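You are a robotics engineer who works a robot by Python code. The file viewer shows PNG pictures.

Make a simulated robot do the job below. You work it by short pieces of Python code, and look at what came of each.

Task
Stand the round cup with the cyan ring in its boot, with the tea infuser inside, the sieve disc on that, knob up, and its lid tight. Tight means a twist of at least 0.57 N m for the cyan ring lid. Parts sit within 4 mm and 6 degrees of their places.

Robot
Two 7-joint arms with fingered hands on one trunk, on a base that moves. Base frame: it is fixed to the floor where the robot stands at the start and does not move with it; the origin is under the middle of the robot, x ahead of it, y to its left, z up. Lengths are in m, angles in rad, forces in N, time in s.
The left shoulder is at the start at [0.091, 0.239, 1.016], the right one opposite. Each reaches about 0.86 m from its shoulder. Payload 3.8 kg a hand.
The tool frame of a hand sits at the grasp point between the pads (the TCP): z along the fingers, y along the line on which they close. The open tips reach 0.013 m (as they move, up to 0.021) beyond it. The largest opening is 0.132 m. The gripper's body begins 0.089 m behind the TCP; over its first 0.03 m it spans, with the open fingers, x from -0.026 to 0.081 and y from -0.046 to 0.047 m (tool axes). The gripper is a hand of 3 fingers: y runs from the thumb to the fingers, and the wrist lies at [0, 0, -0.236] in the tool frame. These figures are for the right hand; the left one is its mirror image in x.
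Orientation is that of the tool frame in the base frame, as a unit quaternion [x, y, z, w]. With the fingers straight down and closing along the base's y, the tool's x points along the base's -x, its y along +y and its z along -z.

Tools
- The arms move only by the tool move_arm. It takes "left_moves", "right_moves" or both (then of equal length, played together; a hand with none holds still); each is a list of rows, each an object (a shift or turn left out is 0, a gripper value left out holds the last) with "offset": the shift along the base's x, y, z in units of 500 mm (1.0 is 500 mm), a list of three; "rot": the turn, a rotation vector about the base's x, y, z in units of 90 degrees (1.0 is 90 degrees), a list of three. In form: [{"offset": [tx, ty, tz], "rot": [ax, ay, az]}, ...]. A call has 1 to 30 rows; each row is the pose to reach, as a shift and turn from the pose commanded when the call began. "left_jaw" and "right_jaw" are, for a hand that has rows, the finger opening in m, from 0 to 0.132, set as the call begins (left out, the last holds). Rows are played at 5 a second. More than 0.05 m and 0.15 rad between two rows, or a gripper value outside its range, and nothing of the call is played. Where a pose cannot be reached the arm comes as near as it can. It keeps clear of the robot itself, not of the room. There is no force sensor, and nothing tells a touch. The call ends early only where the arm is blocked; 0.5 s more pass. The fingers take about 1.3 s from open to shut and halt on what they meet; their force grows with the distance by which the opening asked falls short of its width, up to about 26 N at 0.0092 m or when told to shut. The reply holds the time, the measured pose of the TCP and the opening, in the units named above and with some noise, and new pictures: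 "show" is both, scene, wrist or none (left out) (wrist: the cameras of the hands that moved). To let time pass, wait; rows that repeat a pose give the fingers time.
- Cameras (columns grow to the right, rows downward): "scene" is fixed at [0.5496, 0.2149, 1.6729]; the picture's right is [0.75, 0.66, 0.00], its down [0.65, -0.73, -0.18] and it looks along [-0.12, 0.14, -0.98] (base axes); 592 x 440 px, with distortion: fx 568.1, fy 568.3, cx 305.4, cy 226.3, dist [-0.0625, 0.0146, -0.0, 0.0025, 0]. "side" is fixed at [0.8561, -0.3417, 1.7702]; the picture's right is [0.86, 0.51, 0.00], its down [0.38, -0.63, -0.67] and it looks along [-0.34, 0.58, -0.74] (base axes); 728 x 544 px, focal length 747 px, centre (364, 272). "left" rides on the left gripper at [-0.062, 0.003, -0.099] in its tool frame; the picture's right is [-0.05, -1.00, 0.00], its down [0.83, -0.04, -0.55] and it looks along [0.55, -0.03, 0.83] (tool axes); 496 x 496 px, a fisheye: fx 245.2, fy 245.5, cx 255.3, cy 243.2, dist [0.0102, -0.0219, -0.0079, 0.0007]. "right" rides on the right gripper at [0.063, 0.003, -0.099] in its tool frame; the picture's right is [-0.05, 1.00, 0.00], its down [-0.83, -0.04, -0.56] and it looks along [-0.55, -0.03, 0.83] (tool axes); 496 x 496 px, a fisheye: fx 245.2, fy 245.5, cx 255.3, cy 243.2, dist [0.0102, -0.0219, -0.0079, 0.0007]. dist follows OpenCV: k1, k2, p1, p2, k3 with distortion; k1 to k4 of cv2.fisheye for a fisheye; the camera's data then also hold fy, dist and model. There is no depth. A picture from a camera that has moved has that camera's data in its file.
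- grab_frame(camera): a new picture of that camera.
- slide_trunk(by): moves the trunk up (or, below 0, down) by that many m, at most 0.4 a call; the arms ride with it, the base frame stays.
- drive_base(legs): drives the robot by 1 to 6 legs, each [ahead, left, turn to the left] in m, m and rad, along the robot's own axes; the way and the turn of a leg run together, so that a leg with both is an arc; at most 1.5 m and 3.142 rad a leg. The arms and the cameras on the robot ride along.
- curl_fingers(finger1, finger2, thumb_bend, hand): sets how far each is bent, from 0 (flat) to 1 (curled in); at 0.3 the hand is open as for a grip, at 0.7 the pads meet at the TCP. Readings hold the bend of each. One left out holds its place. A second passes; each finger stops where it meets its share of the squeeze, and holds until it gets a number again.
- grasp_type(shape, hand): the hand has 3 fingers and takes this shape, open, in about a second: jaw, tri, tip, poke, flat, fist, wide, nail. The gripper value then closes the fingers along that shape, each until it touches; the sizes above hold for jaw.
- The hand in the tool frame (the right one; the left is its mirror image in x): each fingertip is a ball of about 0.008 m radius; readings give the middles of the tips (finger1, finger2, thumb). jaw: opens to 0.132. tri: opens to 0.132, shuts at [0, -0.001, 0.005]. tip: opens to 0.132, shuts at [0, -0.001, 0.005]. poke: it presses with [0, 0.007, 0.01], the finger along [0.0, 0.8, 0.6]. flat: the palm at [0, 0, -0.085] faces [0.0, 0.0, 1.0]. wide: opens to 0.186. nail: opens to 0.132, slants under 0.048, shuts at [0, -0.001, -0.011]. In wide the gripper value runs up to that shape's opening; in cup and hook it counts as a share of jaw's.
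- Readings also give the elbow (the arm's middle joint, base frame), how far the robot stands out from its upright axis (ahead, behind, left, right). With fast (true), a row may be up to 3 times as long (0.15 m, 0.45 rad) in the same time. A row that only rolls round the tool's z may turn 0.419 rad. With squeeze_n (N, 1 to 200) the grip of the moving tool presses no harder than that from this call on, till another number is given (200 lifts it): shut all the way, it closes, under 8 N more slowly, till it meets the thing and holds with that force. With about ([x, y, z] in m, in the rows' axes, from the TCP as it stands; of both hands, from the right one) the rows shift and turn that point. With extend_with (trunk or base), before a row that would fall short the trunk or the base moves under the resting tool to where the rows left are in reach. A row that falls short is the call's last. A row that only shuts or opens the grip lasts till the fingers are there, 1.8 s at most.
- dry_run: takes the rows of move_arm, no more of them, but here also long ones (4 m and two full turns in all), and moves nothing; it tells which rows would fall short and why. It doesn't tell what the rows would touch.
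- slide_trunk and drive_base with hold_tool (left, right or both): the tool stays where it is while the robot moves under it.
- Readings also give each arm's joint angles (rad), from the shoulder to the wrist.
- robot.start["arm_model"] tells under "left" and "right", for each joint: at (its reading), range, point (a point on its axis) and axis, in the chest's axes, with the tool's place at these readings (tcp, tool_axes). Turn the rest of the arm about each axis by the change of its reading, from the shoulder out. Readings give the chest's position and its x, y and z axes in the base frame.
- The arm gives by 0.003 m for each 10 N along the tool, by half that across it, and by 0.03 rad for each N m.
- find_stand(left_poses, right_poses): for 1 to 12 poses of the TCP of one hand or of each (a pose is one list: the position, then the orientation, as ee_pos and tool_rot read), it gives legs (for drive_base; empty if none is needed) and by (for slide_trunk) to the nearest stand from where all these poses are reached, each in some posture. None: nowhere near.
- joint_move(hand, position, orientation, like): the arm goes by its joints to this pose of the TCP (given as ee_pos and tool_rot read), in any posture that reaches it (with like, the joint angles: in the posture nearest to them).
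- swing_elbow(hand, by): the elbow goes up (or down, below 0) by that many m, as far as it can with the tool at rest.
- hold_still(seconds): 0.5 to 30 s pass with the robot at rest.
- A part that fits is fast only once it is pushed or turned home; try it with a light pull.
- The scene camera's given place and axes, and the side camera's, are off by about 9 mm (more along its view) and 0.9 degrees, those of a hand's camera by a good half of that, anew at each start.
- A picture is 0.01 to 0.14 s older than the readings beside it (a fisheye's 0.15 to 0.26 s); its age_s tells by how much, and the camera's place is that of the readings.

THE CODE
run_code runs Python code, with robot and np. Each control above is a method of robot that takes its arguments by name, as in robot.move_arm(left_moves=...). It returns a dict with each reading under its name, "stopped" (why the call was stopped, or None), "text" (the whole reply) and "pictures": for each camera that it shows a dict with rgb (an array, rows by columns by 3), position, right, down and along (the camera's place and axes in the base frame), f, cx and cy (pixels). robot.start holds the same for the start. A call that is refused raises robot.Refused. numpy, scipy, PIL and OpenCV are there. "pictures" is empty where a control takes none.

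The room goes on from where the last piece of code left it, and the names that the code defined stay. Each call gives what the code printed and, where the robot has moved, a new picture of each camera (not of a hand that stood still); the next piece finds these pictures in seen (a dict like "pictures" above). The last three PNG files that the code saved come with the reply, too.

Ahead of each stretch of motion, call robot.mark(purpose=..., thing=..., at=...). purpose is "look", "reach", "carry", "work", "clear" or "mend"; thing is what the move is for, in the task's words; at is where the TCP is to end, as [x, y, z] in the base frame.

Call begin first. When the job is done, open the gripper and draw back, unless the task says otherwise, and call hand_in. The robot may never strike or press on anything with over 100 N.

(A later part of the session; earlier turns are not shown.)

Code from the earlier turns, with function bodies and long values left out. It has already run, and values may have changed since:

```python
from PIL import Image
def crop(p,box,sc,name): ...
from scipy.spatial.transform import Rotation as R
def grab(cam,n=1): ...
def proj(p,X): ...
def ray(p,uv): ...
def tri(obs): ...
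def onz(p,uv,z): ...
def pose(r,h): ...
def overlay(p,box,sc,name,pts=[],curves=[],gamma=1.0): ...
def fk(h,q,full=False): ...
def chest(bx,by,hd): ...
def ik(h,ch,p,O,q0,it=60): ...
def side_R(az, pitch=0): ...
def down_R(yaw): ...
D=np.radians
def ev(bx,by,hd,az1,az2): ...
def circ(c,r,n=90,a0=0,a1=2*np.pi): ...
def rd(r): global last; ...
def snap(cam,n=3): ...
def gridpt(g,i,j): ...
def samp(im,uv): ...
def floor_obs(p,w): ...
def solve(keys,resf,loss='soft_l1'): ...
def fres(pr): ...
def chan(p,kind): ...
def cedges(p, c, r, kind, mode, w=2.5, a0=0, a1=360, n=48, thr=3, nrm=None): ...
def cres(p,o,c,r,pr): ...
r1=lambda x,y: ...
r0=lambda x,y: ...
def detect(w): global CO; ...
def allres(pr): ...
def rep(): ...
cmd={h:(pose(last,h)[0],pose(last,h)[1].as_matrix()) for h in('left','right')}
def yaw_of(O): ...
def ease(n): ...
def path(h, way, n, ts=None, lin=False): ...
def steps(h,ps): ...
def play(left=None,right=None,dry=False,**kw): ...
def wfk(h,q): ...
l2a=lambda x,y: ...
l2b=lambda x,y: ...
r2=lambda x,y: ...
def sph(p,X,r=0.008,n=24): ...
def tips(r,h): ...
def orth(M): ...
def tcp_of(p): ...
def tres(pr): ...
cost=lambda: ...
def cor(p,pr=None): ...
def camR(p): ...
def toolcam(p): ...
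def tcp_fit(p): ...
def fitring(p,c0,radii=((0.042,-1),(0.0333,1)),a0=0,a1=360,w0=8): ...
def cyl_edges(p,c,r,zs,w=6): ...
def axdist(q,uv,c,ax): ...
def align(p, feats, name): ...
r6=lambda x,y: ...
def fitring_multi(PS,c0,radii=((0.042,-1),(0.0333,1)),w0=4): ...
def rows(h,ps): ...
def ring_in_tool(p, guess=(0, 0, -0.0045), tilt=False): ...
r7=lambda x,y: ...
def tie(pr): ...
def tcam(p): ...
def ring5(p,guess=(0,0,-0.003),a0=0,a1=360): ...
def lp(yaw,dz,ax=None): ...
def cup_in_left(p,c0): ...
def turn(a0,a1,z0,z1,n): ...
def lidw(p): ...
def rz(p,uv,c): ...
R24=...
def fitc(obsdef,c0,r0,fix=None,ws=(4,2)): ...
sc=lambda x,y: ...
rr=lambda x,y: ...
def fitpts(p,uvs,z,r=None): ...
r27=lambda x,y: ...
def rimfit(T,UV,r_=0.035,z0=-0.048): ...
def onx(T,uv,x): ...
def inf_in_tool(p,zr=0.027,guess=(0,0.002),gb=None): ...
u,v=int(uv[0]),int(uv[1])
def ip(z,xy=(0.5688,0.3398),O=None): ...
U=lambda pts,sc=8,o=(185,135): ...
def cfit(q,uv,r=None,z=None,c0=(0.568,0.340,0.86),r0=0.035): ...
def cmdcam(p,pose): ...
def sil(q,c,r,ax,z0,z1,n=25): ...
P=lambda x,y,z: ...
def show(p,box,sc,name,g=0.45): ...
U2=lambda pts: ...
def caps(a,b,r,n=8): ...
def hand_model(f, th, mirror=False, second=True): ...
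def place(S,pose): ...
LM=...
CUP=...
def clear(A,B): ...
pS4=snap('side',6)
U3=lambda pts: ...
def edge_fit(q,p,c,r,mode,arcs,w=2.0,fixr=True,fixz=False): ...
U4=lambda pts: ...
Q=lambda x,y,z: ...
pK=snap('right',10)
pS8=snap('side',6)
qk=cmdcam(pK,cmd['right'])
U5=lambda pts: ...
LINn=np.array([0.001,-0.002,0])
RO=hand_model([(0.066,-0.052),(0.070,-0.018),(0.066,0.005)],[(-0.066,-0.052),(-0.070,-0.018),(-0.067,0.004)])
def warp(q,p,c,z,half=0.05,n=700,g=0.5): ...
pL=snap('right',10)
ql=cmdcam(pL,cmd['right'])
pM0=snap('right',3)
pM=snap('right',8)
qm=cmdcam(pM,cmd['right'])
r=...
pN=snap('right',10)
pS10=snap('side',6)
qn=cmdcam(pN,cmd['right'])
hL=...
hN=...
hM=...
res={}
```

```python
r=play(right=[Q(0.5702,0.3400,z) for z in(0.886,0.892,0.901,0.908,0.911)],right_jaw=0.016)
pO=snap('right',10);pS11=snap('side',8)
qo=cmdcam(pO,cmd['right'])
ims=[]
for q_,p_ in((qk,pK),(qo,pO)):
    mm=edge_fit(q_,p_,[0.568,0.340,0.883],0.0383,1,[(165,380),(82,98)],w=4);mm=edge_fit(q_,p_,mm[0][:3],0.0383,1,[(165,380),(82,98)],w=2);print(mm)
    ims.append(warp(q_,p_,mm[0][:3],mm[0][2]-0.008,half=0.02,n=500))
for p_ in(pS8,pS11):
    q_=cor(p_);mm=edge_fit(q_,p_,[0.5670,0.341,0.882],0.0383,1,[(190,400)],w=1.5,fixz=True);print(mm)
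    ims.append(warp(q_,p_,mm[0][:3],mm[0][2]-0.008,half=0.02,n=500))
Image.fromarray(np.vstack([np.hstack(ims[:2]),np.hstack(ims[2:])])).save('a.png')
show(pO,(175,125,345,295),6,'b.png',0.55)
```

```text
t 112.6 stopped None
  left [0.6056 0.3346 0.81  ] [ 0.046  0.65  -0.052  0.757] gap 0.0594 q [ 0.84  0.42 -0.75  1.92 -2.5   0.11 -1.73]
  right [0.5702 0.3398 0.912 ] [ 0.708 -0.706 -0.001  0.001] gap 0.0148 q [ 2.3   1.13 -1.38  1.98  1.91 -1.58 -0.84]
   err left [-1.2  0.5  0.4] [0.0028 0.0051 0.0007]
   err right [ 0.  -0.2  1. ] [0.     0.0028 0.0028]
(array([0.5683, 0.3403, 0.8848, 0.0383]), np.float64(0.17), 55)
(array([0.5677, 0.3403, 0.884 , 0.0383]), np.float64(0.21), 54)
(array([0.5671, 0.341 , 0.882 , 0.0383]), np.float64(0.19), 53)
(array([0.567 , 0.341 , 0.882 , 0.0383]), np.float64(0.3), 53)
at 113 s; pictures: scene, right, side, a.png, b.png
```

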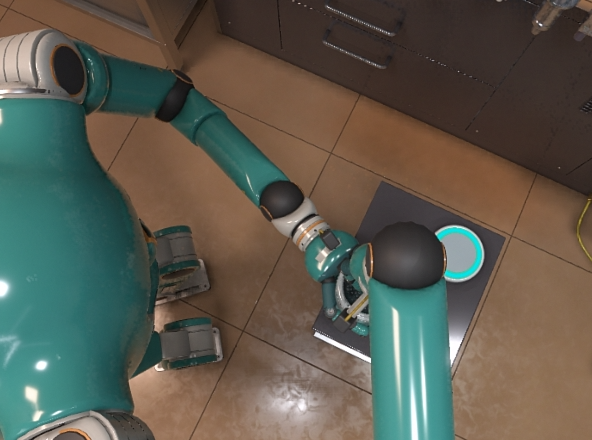

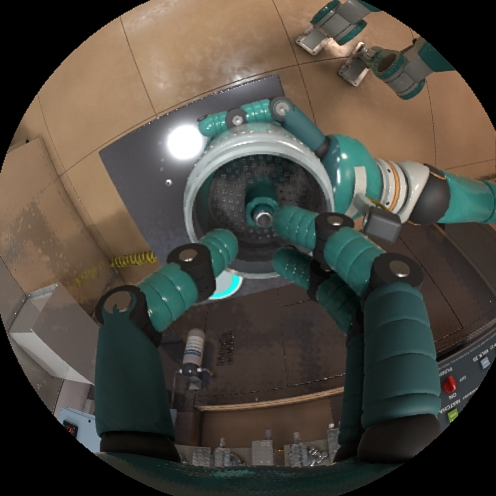

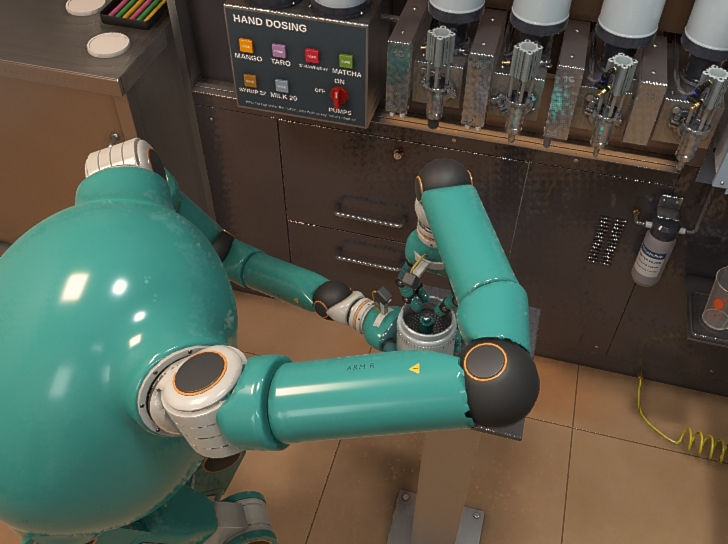

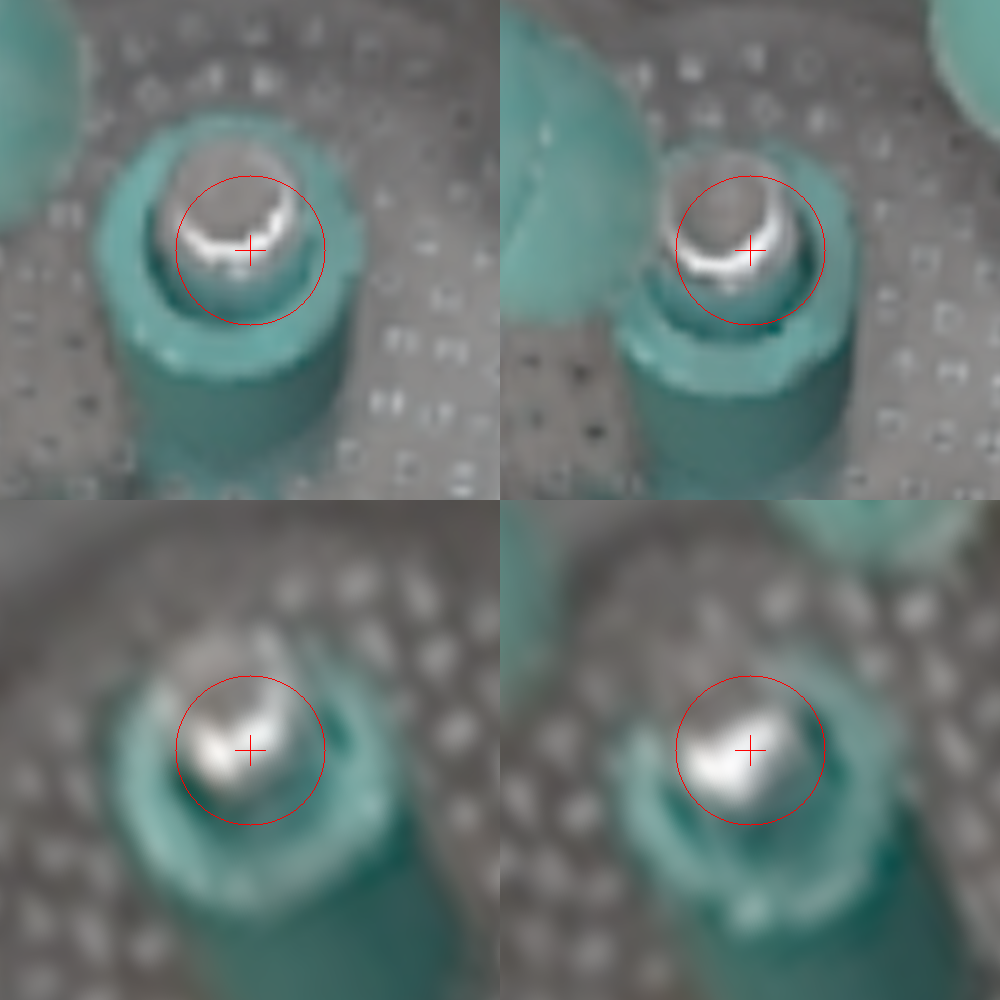

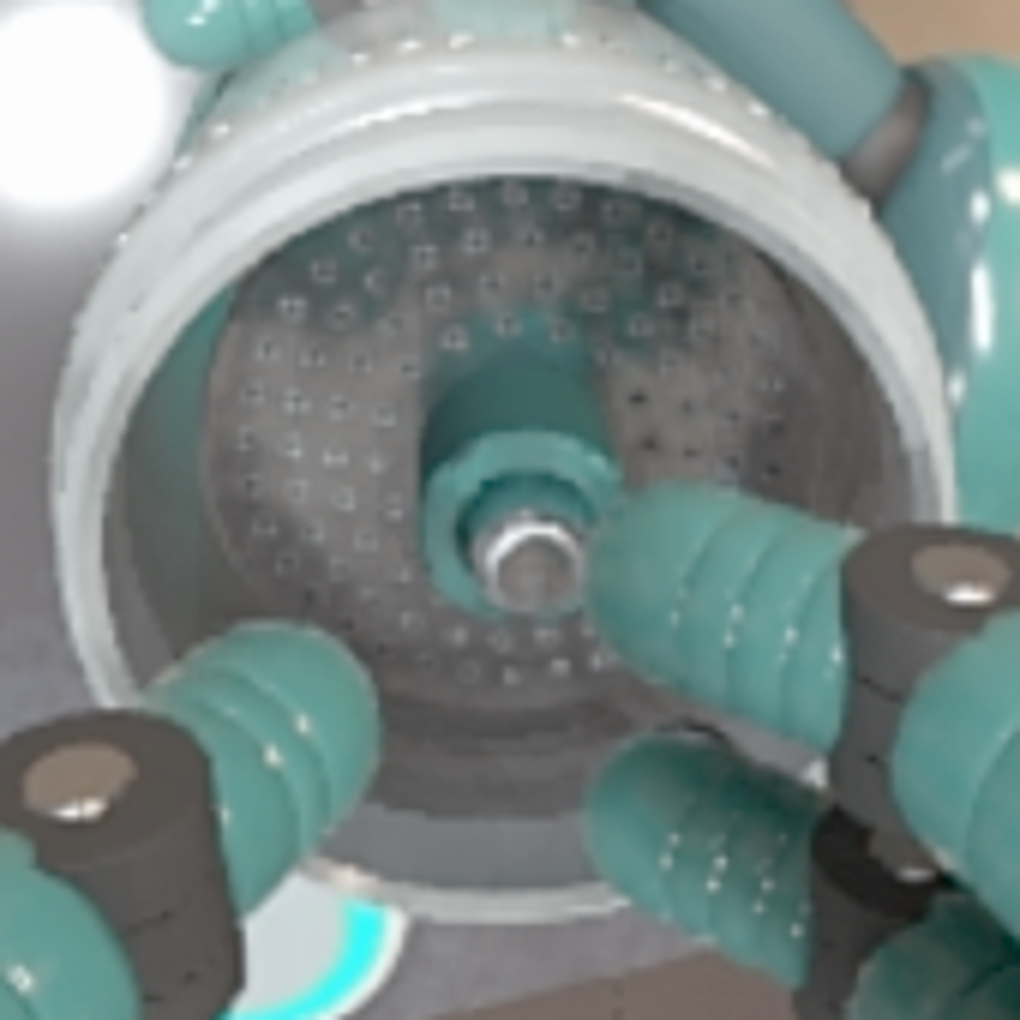

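```python
YL=D(186);OLd=down_R(YL)
LG=np.array([0.6402,0.4951,0])-OLd@LINn;print(LG)
way=[(np.array([0.582,0.372,0.928]),down_R(D(108))),(np.array([0.608,0.430,0.920]),down_R(D(136))),(np.array([0.633,0.482,0.860]),down_R(D(166))),(LG+[0,0,0.782],OLd)]
ps=path('right',way,14,ts=np.array([0,18,46,76,100])/100);print(steps('right',ps))
print([(clear(place(RO,p_),LM)[0],clear(place(RO,p_),CUP)[0]) for p_ in ps])
r=play(right=ps+[(LG+[0,0,0.748],OLd)],dry=True)
```

```text
[0.63941454 0.49300643 0.        ]
(np.float64(0.028), 0.159)
[(np.float64(0.021), np.float64(0.026)), (np.float64(0.028), np.float64(0.029)), (np.float64(0.036), np.float64(0.032)), (np.float64(0.041), np.float64(0.03)), (np.float64(0.047), np.float64(0.024)), (np.float64(0.056), np.float64(0.021)), (np.float64(0.066), np.float64(0.021)), (np.float64(0.058), np.float64(0.015)), (np.float64(0.042), np.float64(0.025)), (np.float64(0.026), np.float64(0.031)), (np.float64(0.021), np.float64(0.035)), (np.float64(0.023), np.float64(0.041)), (np.float64(0.026), np.float64(0.044)), (np.float64(0.026), np.float64(0.045))]
every row is in reach
right fingertips at the last pose, as now bent (base frame): [[0.654, 0.478, 0.743], [0.63, 0.475, 0.742], [0.638, 0.509, 0.744]]
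at 113 s; pictures: scene, side
```

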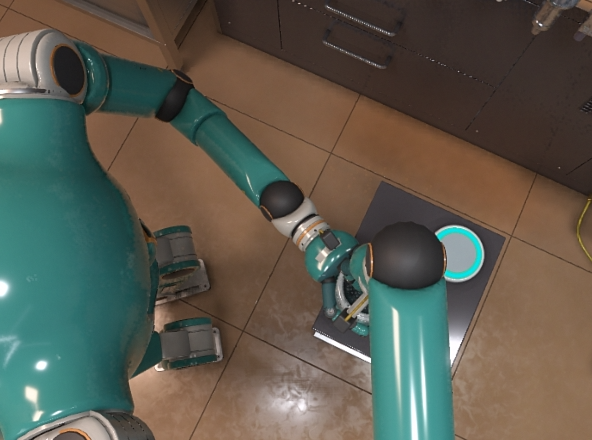

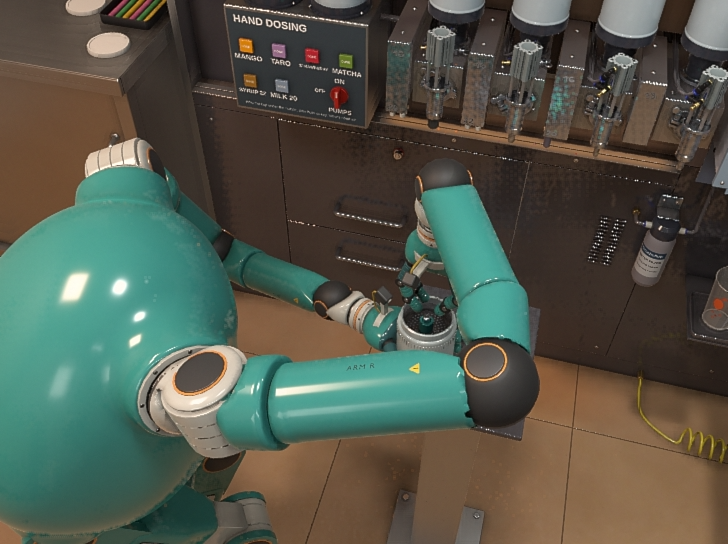

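```python
ps=path('right',way,15,ts=np.array([0,18,46,76,100])/100);print(steps('right',ps))
robot.mark(purpose='reach',thing='cyan ring lid',at=[float(LG[0]),float(LG[1]),0.748])
r=play(right=ps,right_jaw=0.116,squeeze_n=200)
print(r['right_fingertips'])
pP=snap('right',8);pC5=snap('scene',10)
qp=cmdcam(pP,cmd['right'])
overlay(qp,(110,80,400,370),3,'a.png',curves=[circ([0.6402,0.4951,0.752],0.047,60),circ([0.6402,0.4951,0.752],0.0336,40)],gamma=0.8)
c_,tl,_,e=ring5(pP,guess=(0.001,-0.002,0.03));print(c_,tl,e,cmd['right'][0]+cmd['right'][1]@c_)
qq=cor(pC5)
mC=edge_fit(qq,pC5,[0.568,0.340,0.882],0.0383,1,[(100,345)],w=2,fixr=False,fixz=True);print('scene mouth',mC)
Image.fromarray(np.hstack([warp(qq,pC5,mC[0][:3],0.874,half=0.02,n=500),warp(qq,pC5,mC[0][:3],0.874,half=0.055,n=500)])).save('b.png')
```

```text
(np.float64(0.026), 0.145)
t 116.0 stopped None
  left [0.6057 0.3344 0.8095] [ 0.046  0.65  -0.052  0.757] gap 0.0594 q [ 0.84  0.42 -0.74  1.93 -2.5   0.12 -1.73]
  right [0.6399 0.4912 0.7829] [0.999 0.053 0.    0.   ] gap 0.1153 q [ 2.06  0.75 -1.4   1.24  1.64 -1.5  -2.93]
   err left [-1.1  0.3 -0.1] [0.0028 0.0051 0.0007]
   err right [ 0.5 -1.8  0.9] [0.     0.     0.0013]
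[[0.0119, 0.0659, 0.0045], [-0.012, 0.0655, 0.005], [0.0007, -0.0669, 0.0037]]
[ 0.0026 -0.0044  0.034 ] [0.0093 0.015  0.    ] 0.31 [0.64154037 0.4976541  0.748     ]
scene mouth (array([0.5677, 0.34  , 0.882 , 0.0382]), np.float64(0.1), 62)
at 116 s; pictures: scene, right, side, a.png, b.png
```

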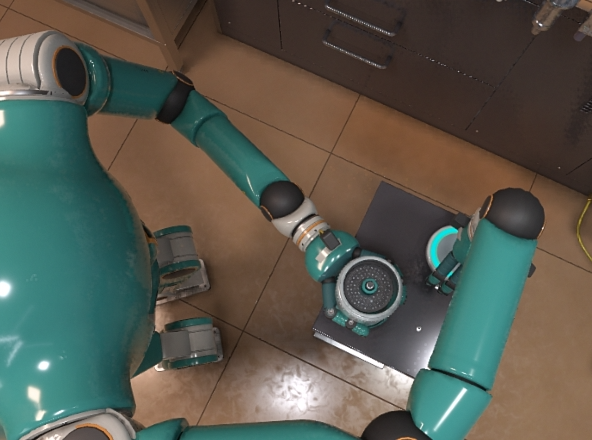

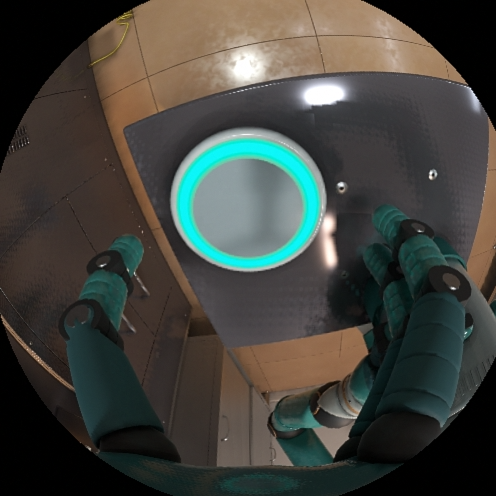

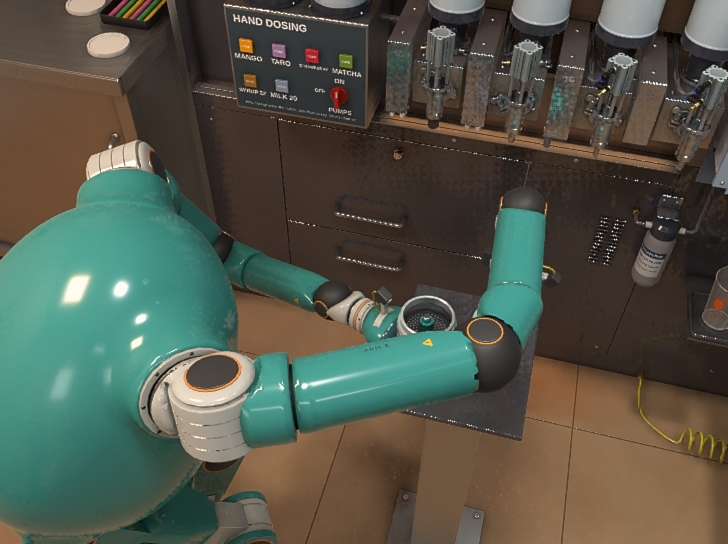

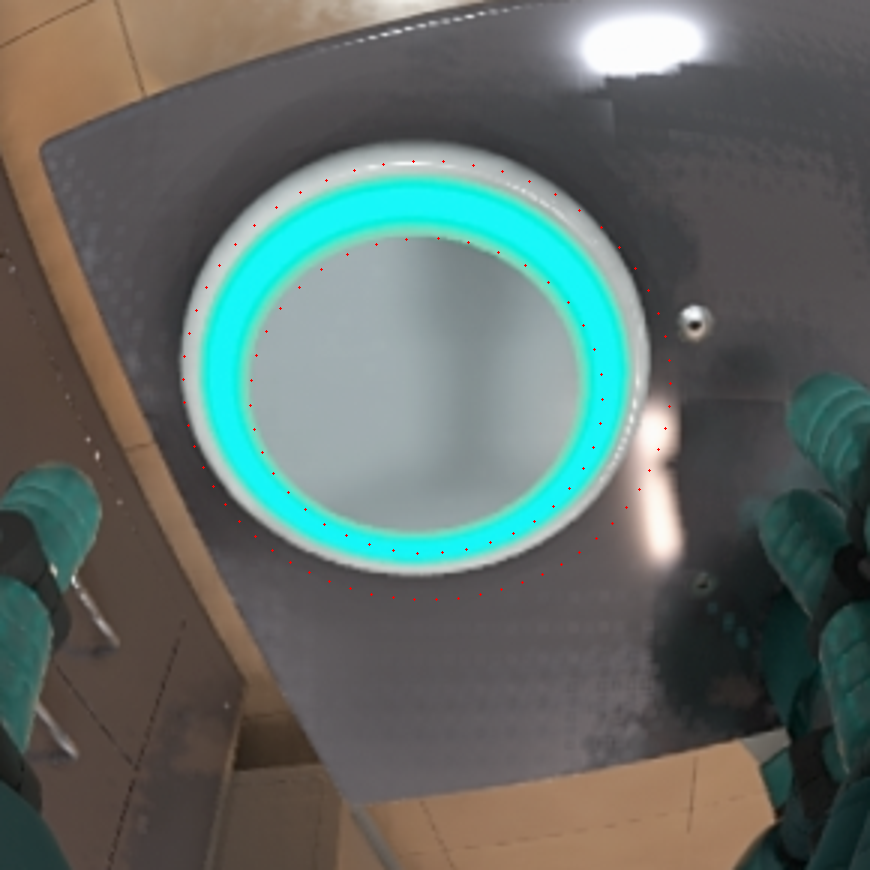

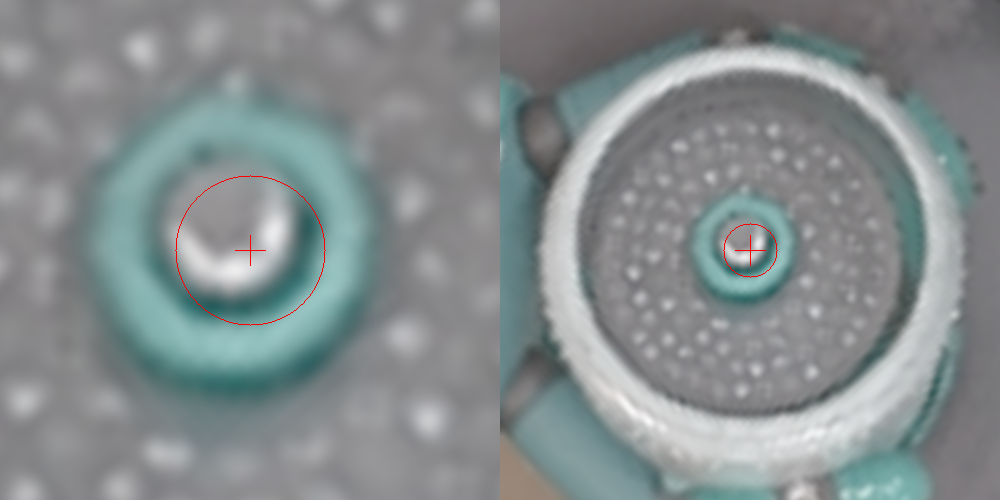

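```python
LG=np.array([0.6415,0.4973,0])-OLd@LINn;print(LG)
r=play(right=[(LG+[0,0,z],OLd) for z in(0.774,0.762,0.752,0.7465)])
pQ0=snap('right',4);print(ring5(pQ0))
```

```text
[0.64071454 0.49520643 0.        ]
t 117.0 stopped None
  left [0.6058 0.3344 0.8095] [ 0.046  0.65  -0.053  0.757] gap 0.0595 q [ 0.84  0.42 -0.75  1.92 -2.5   0.1  -1.73]
  right [0.6408 0.495  0.7462] [0.999 0.052 0.    0.   ] gap 0.1153 q [ 2.    0.71 -1.42  1.2   1.61 -1.44 -2.94]
   err left [-1.   0.3 -0.1] [ 0.0015  0.0052 -0.0008]
   err right [ 0.1 -0.2 -0.3] [ 0.      0.     -0.0007]
(array([ 0.0009, -0.0011, -0.0017]), array([0.0062, 0.0209, 0.    ]), np.float64(0.004), np.float64(0.34))
at 117 s; pictures: scene, right, side
```

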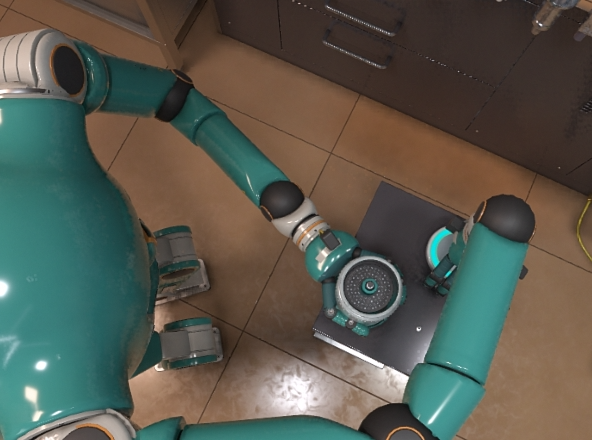

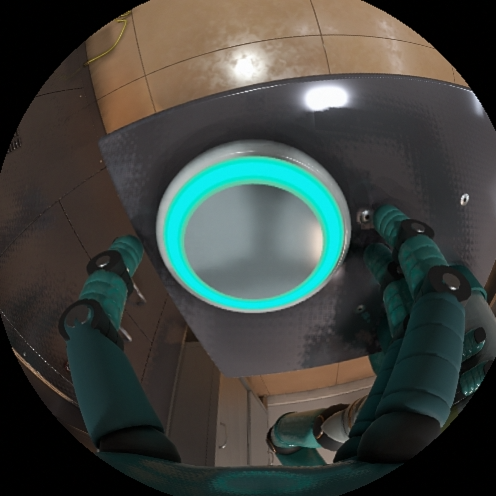

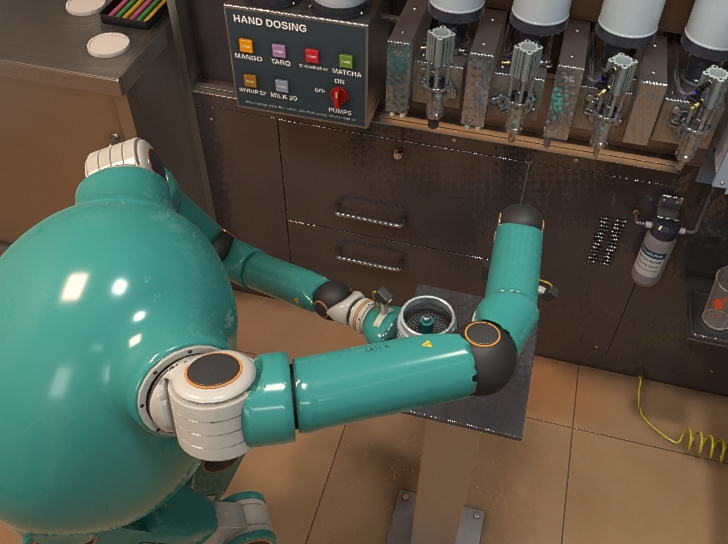

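```python
r=play(right=[(LG+[0,0,0.746],OLd)],right_jaw=0.0,squeeze_n=200)
print(r['right_fingertips'])
pQ=snap('right',6);lr=ring5(pQ);print(lr)
LIN=np.array([lr[0][0]-0.0008,lr[0][1],lr[0][2]]);print(LIN)
AX=np.array([0.5680,0.3403,0.894])
YS=D(200)
way=[(LG+[0,0,0.80],OLd),(np.array([0.632,0.478,0.885]),down_R(D(188))),(np.array([0.602,0.410,0.925]),down_R(D(193))),lp(YS,0.024),lp(YS,0.012)]
ps=path('right',way,12);print(steps('right',ps))
LID=np.array([np.r_[p,0.009] for p in circ([0,-0.002,0.007],0.038,24)])
print([(clear(place(np.r_[RO,LID],p_),LM)[0],clear(place(np.r_[RO,LID],p_),CUP)[0]) for p_ in ps])
tr=[lp(YS-D(a),-0.006*min(a,290)/290) for a in np.arange(0,331,22)]
r=play(right=ps+tr,dry=True)
```

```text
t 117.7 stopped None
  left [0.6057 0.3343 0.8095] [ 0.046  0.65  -0.053  0.757] gap 0.0595 q [ 0.84  0.42 -0.75  1.92 -2.49  0.1  -1.73]
  right [0.6427 0.4954 0.7465] [0.999 0.052 0.    0.   ] gap 0.1032 q [ 2.    0.71 -1.42  1.19  1.61 -1.44 -2.95]
   err left [-1.1  0.2 -0.1] [ 0.0015  0.0052 -0.0008]
   err right [2.  0.2 0.5] [ 0.      0.     -0.0007]
[[0.0122, 0.057, 0.0051], [-0.0124, 0.059, 0.005], [0.0, -0.0607, 0.0046]]
(array([ 0.0002, -0.0006, -0.0054]), array([0.0048, 0.0183, 0.    ]), np.float64(0.004), np.float64(0.36))
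[-0.0006 -0.0006 -0.0054]
(np.float64(0.044), 0.055)
[(np.float64(0.03), np.float64(0.047)), (np.float64(0.028), np.float64(0.048)), (np.float64(0.031), np.float64(0.048)), (np.float64(0.034), np.float64(0.046)), (np.float64(0.045), np.float64(0.042)), (np.float64(0.06), np.float64(0.034)), (np.float64(0.072), np.float64(0.025)), (np.float64(0.073), np.float64(0.026)), (np.float64(0.048), np.float64(0.014)), (np.float64(0.036), np.float64(0.015)), (np.float64(0.03), np.float64(0.012)), (np.float64(0.023), np.float64(0.003))]
every row is in reach
right fingertips at the last pose, as now bent (base frame): [[0.621, 0.312, 0.877], [0.607, 0.293, 0.877], [0.523, 0.379, 0.878]]
at 118 s; pictures: scene, right, side
```

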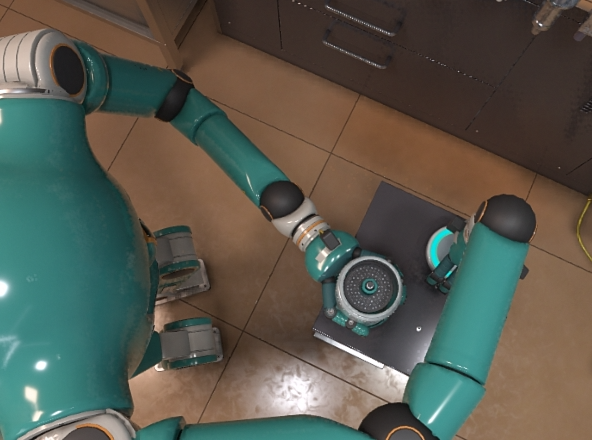

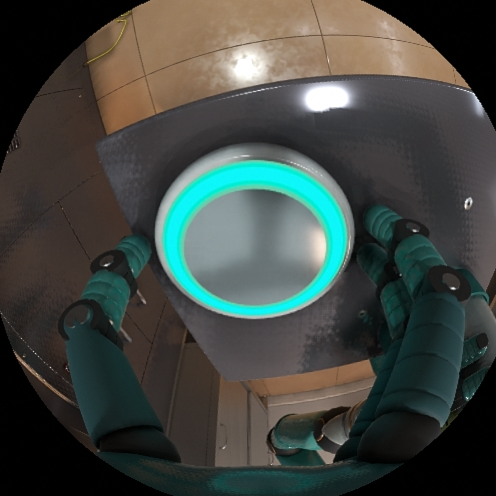

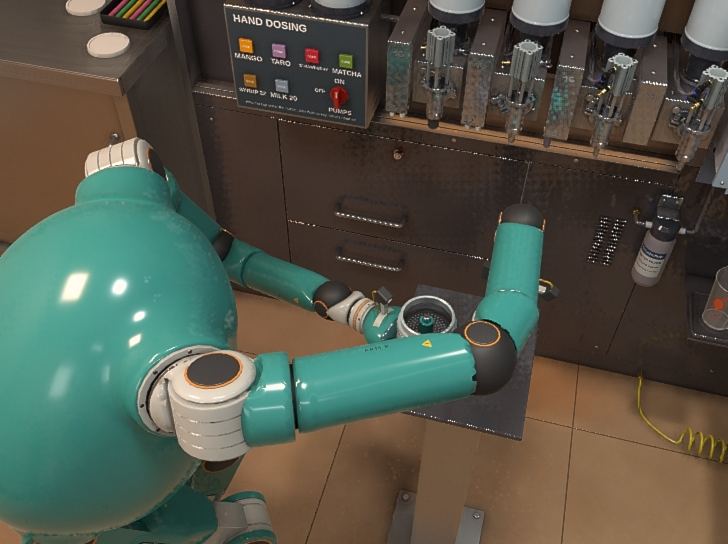

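```python
pQ=snap('right',6);lr=ring5(pQ);print(lr)
rr=pQ['r'];print({k:rr[k] for k in rr if k.startswith('right_') or k=='t'})
show(pQ,(90,120,420,340),3,'a.png',0.6)
for nm in('R22','R23','R24','R25','R26'):
    p_=globals()[nm];rr=p_.get('r',{})
    try: print(nm,rr.get('right_finger_gap'),rr.get('right_fingertips'),ring5(p_)[:2])
    except Exception as e: print(nm,e)
show(R24,(90,120,420,340),3,'b.png',0.6)
```

```text
(array([ 0.0002, -0.0006, -0.0054]), array([0.0049, 0.0185, 0.    ]), np.float64(0.004), np.float64(0.37))
{}
R22 None None (array([-0.0031, -0.0018, -0.005 ]), array([0.0046, 0.0261, 0.    ]))
R23 None None (array([-0.0032, -0.0019, -0.0055]), array([0.0067, 0.0241, 0.    ]))
R24 None None (array([-0.0033, -0.0018, -0.0056]), array([0.0066, 0.0252, 0.    ]))
R25 None None (array([-0.0033, -0.0018, -0.0056]), array([0.007 , 0.0252, 0.    ]))
R26 None None (array([ 0.0135, -0.    , -0.013 ]), array([-0.    , -0.0001,  0.    ]))
at 118 s; pictures: a.png, b.png
```

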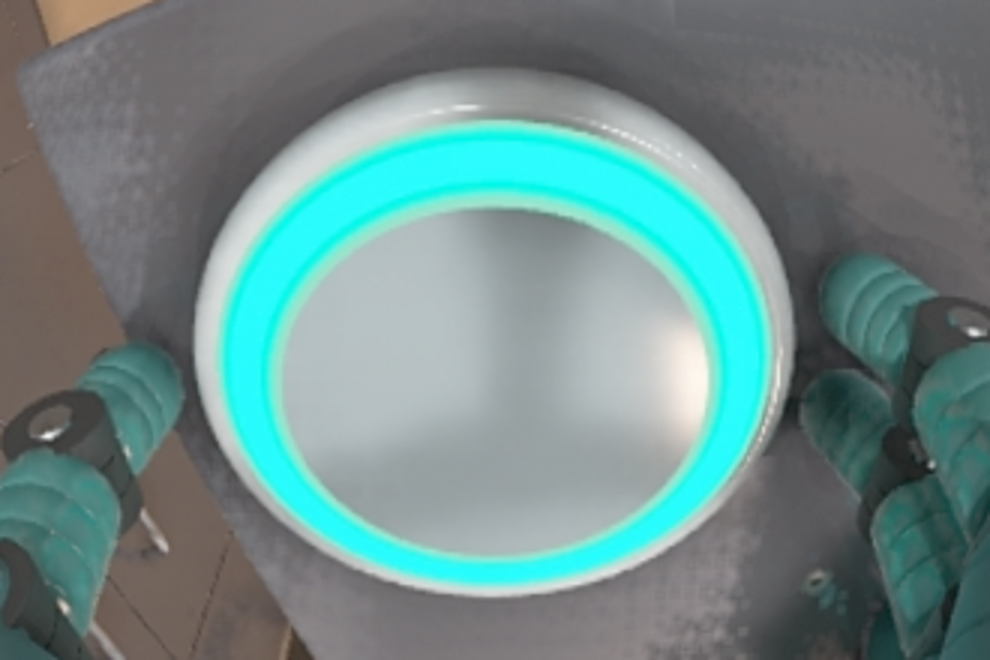

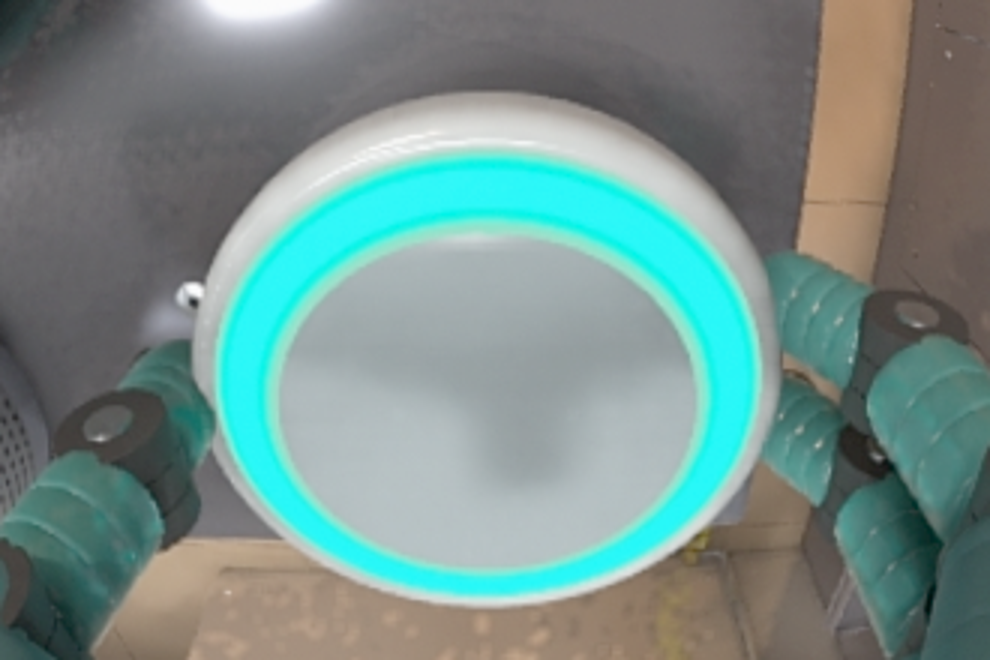

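```python
r=play(right=[(LG+[0,0,0.7475],OLd),(LG+[0,0,0.7485],OLd),(LG+[0,0,0.7485],OLd)],right_jaw=0.0)
print(r['right_fingertips'])
pQ=snap('right',6);lr=ring5(pQ);print(lr)
show(pQ,(90,120,420,340),3,'a.png',0.6)
```

```text
t 118.8 stopped None
  left [0.6057 0.3344 0.8095] [ 0.046  0.65  -0.052  0.757] gap 0.0595 q [ 0.84  0.42 -0.75  1.92 -2.49  0.1  -1.73]
  right [0.6417 0.4948 0.749 ] [0.999 0.052 0.    0.   ] gap 0.0857 q [ 2.    0.71 -1.42  1.19  1.61 -1.44 -2.95]
   err left [-1.1  0.3 -0.1] [0.0028 0.0051 0.0007]
   err right [ 1.  -0.4  0.5] [ 0.      0.     -0.0007]
[[0.0119, 0.0481, 0.0051], [-0.0122, 0.0496, 0.0045], [-0.0006, -0.0546, 0.0054]]
(array([-0.0001, -0.0027, -0.0043]), array([0.0107, 0.0043, 0.    ]), np.float64(0.004), np.float64(0.36))
at 119 s; pictures: scene, right, side, a.png
```

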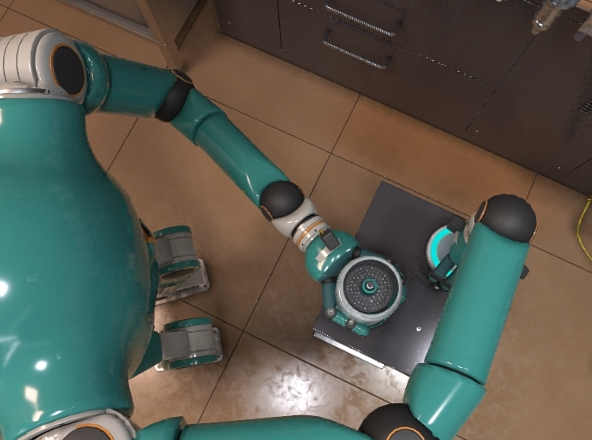

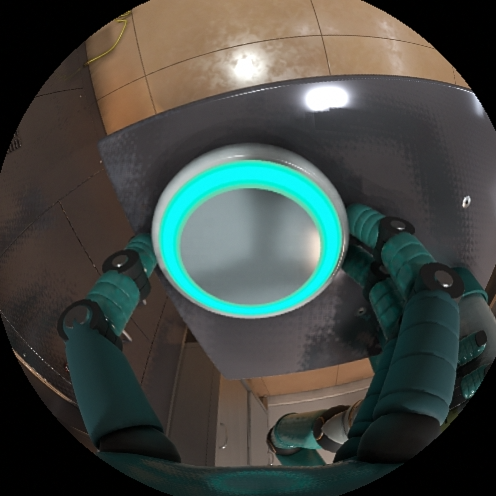

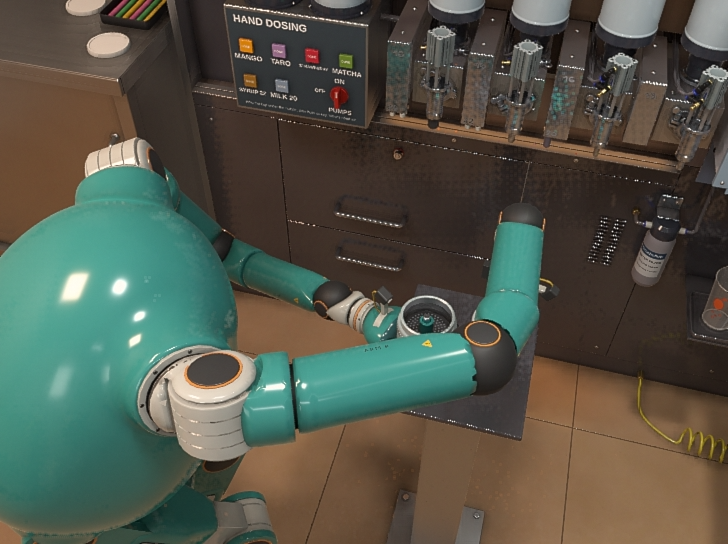

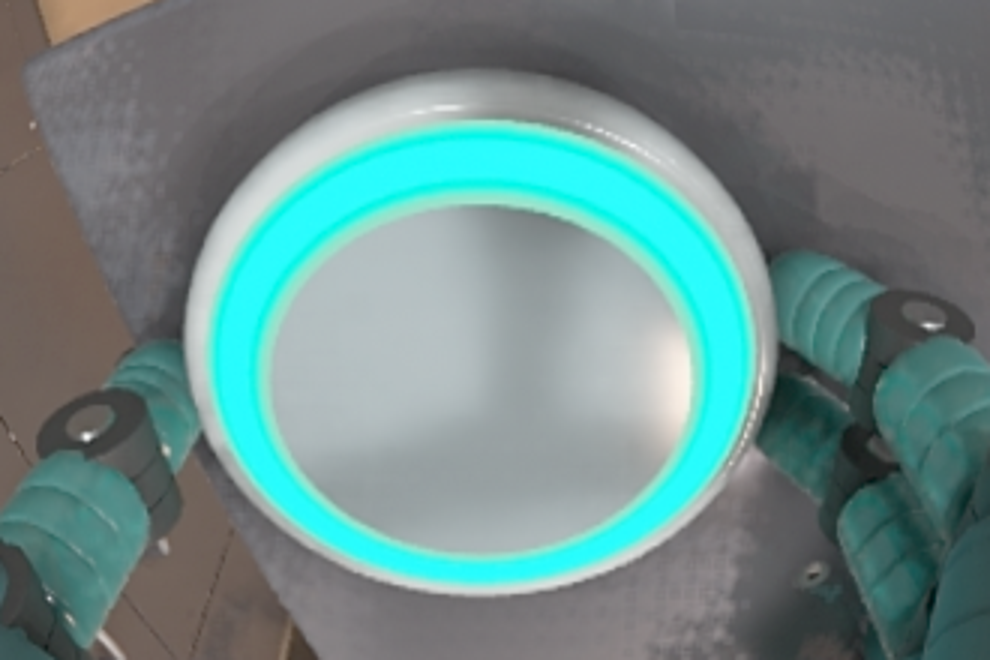

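```python
pC6=snap('scene',12);qq=cor(pC6)
Image.fromarray(np.hstack([warp(qq,pC6,[0.5677,0.340],z,half=0.075,n=600,g=0.55) for z in(0.862,0.755)])).save('a.png')
for nm in('boot','BOOT','boot_c','bootc','cup','cupc'):
    if nm in globals():print(nm,globals()[nm])
uu=proj(cor(pS4),np.array([0.57,0.34,0.76]))[0].astype(int)
q4=cor(pS4)
overlay(q4,(uu[0]-55,uu[1]-40,uu[0]+55,uu[1]+45),8,'b.png',curves=[circ([0.5677,0.3405,0.7335],0.051,60)],gamma=0.6)
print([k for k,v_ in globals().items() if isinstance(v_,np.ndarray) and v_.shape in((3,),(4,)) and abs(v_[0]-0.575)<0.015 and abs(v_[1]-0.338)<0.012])
```

```text
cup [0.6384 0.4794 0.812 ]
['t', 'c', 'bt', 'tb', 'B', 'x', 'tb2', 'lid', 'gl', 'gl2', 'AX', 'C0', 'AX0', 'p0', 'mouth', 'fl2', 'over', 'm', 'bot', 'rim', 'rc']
at 119 s; pictures: a.png, b.png
```

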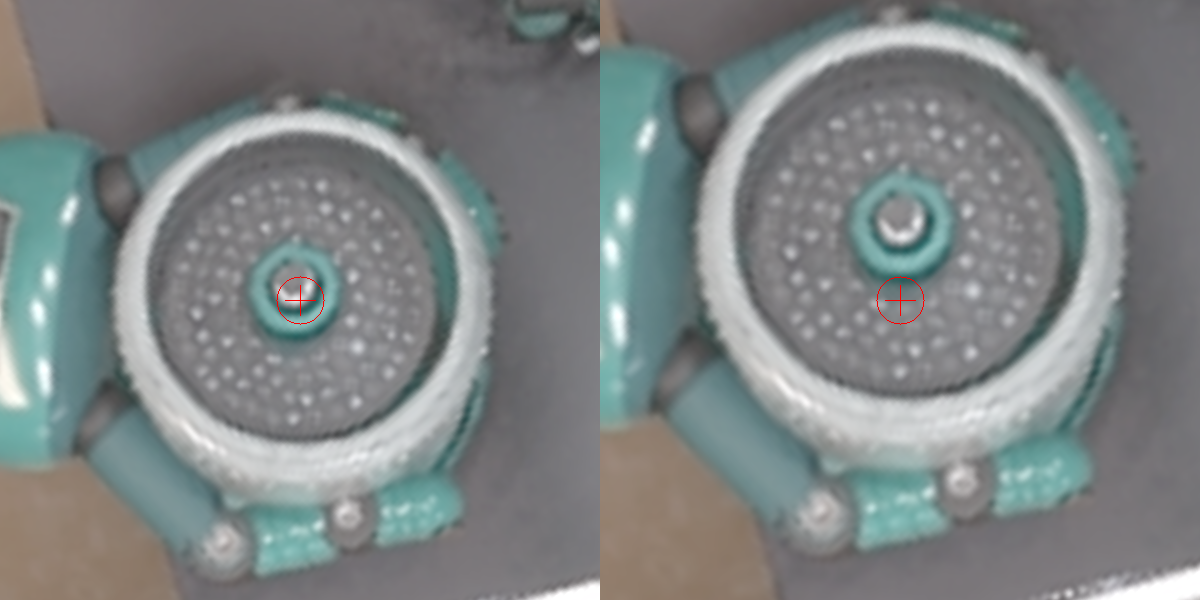

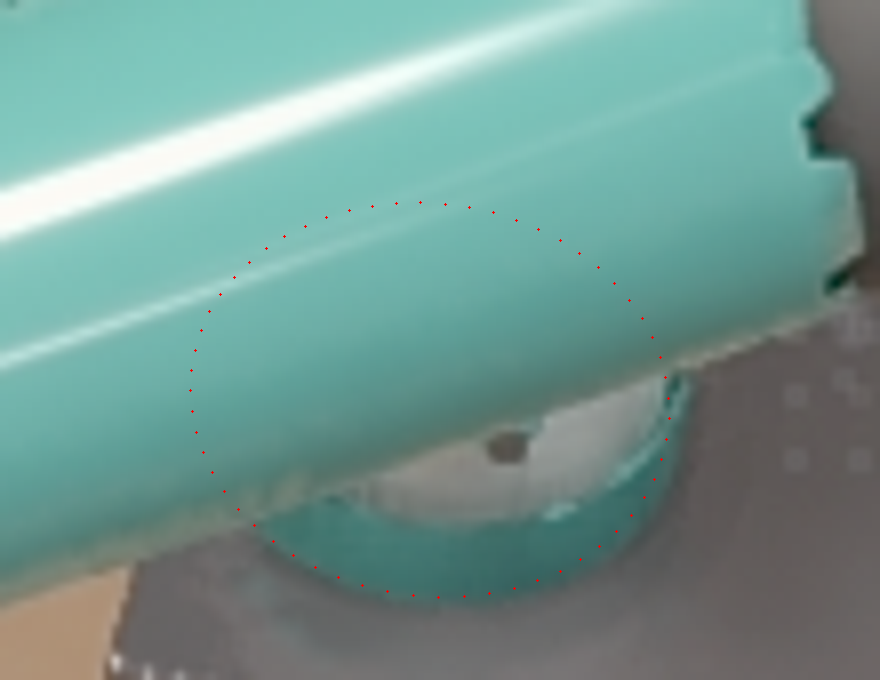

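```python
TL=R.from_rotvec([0,-0.015,0]).as_matrix()
LIN=np.array([-0.0007,-0.0027,-0.0043]);AX=np.array([0.5678,0.3403,0.894])
def lp2(yaw,dz,ax=None):
    O=TL@down_R(yaw);return ((AX if ax is None else ax)+TL@np.array([0,0,dz])-O@LIN,O)
YS=D(200)
way=[(LG+[0,0,0.80],OLd),(np.array([0.632,0.478,0.885]),down_R(D(188))),(np.array([0.602,0.410,0.925]),down_R(D(193))),lp2(YS,0.027),lp2(YS,0.016)]
ps=path('right',way,12)+[way[-1]];print(steps('right',ps),lp2(YS,0)[0])
robot.mark(purpose='carry',thing='cyan ring lid',at=[float(x) for x in lp2(YS,0)[0]])
r=play(right=ps)
pT=snap('right',8);pS12=snap('side',8);pC7=snap('scene',8)
print(ring5(pT));lidw(pT)
qt=cmdcam(pT,cmd['right'])
overlay(qt,(110,80,400,370),4,'a.png',curves=[circ([0.568,0.3403,0.882],0.043,60),circ([0.568,0.3403,0.862],0.0462,60)],gamma=0.8)
show(pS12,(u-50,v-60,u+50,v+40),9,'b.png',0.7)
```

```text
(np.float64(0.044), 0.054) [0.56944556 0.33800224 0.8897242 ]
t 121.7 stopped None
  left [0.6058 0.3345 0.8095] [ 0.046  0.651 -0.052  0.756] gap 0.0595 q [ 0.84  0.42 -0.75  1.92 -2.48  0.11 -1.74]
  right [0.5694 0.3381 0.9053] [0.985 0.175 0.009 0.002] gap 0.0816 q [ 2.21  1.11 -1.26  2.    1.85 -1.65 -2.71]
   err left [-1.   0.4 -0.1] [0.003  0.0079 0.0007]
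   err right [ 0.2  0.1 -0.4] [-0.0008 -0.0034  0.0026]
(array([-0.0003, -0.0018, -0.0048]), array([0.0127, 0.019 , 0.    ]), np.float64(0.004), np.float64(0.4))
lid in tool [-0.0003 -0.0018 -0.0048] [0.0127 0.019  0.    ] world [0.5693 0.3407 0.9104] normal [-0.02  -0.012  1.   ] tcp err [ 0.001   0.0011 -0.0001] [-0.0024 -0.0024  0.0037]
at 122 s; pictures: scene, right, side, a.png, b.png
```

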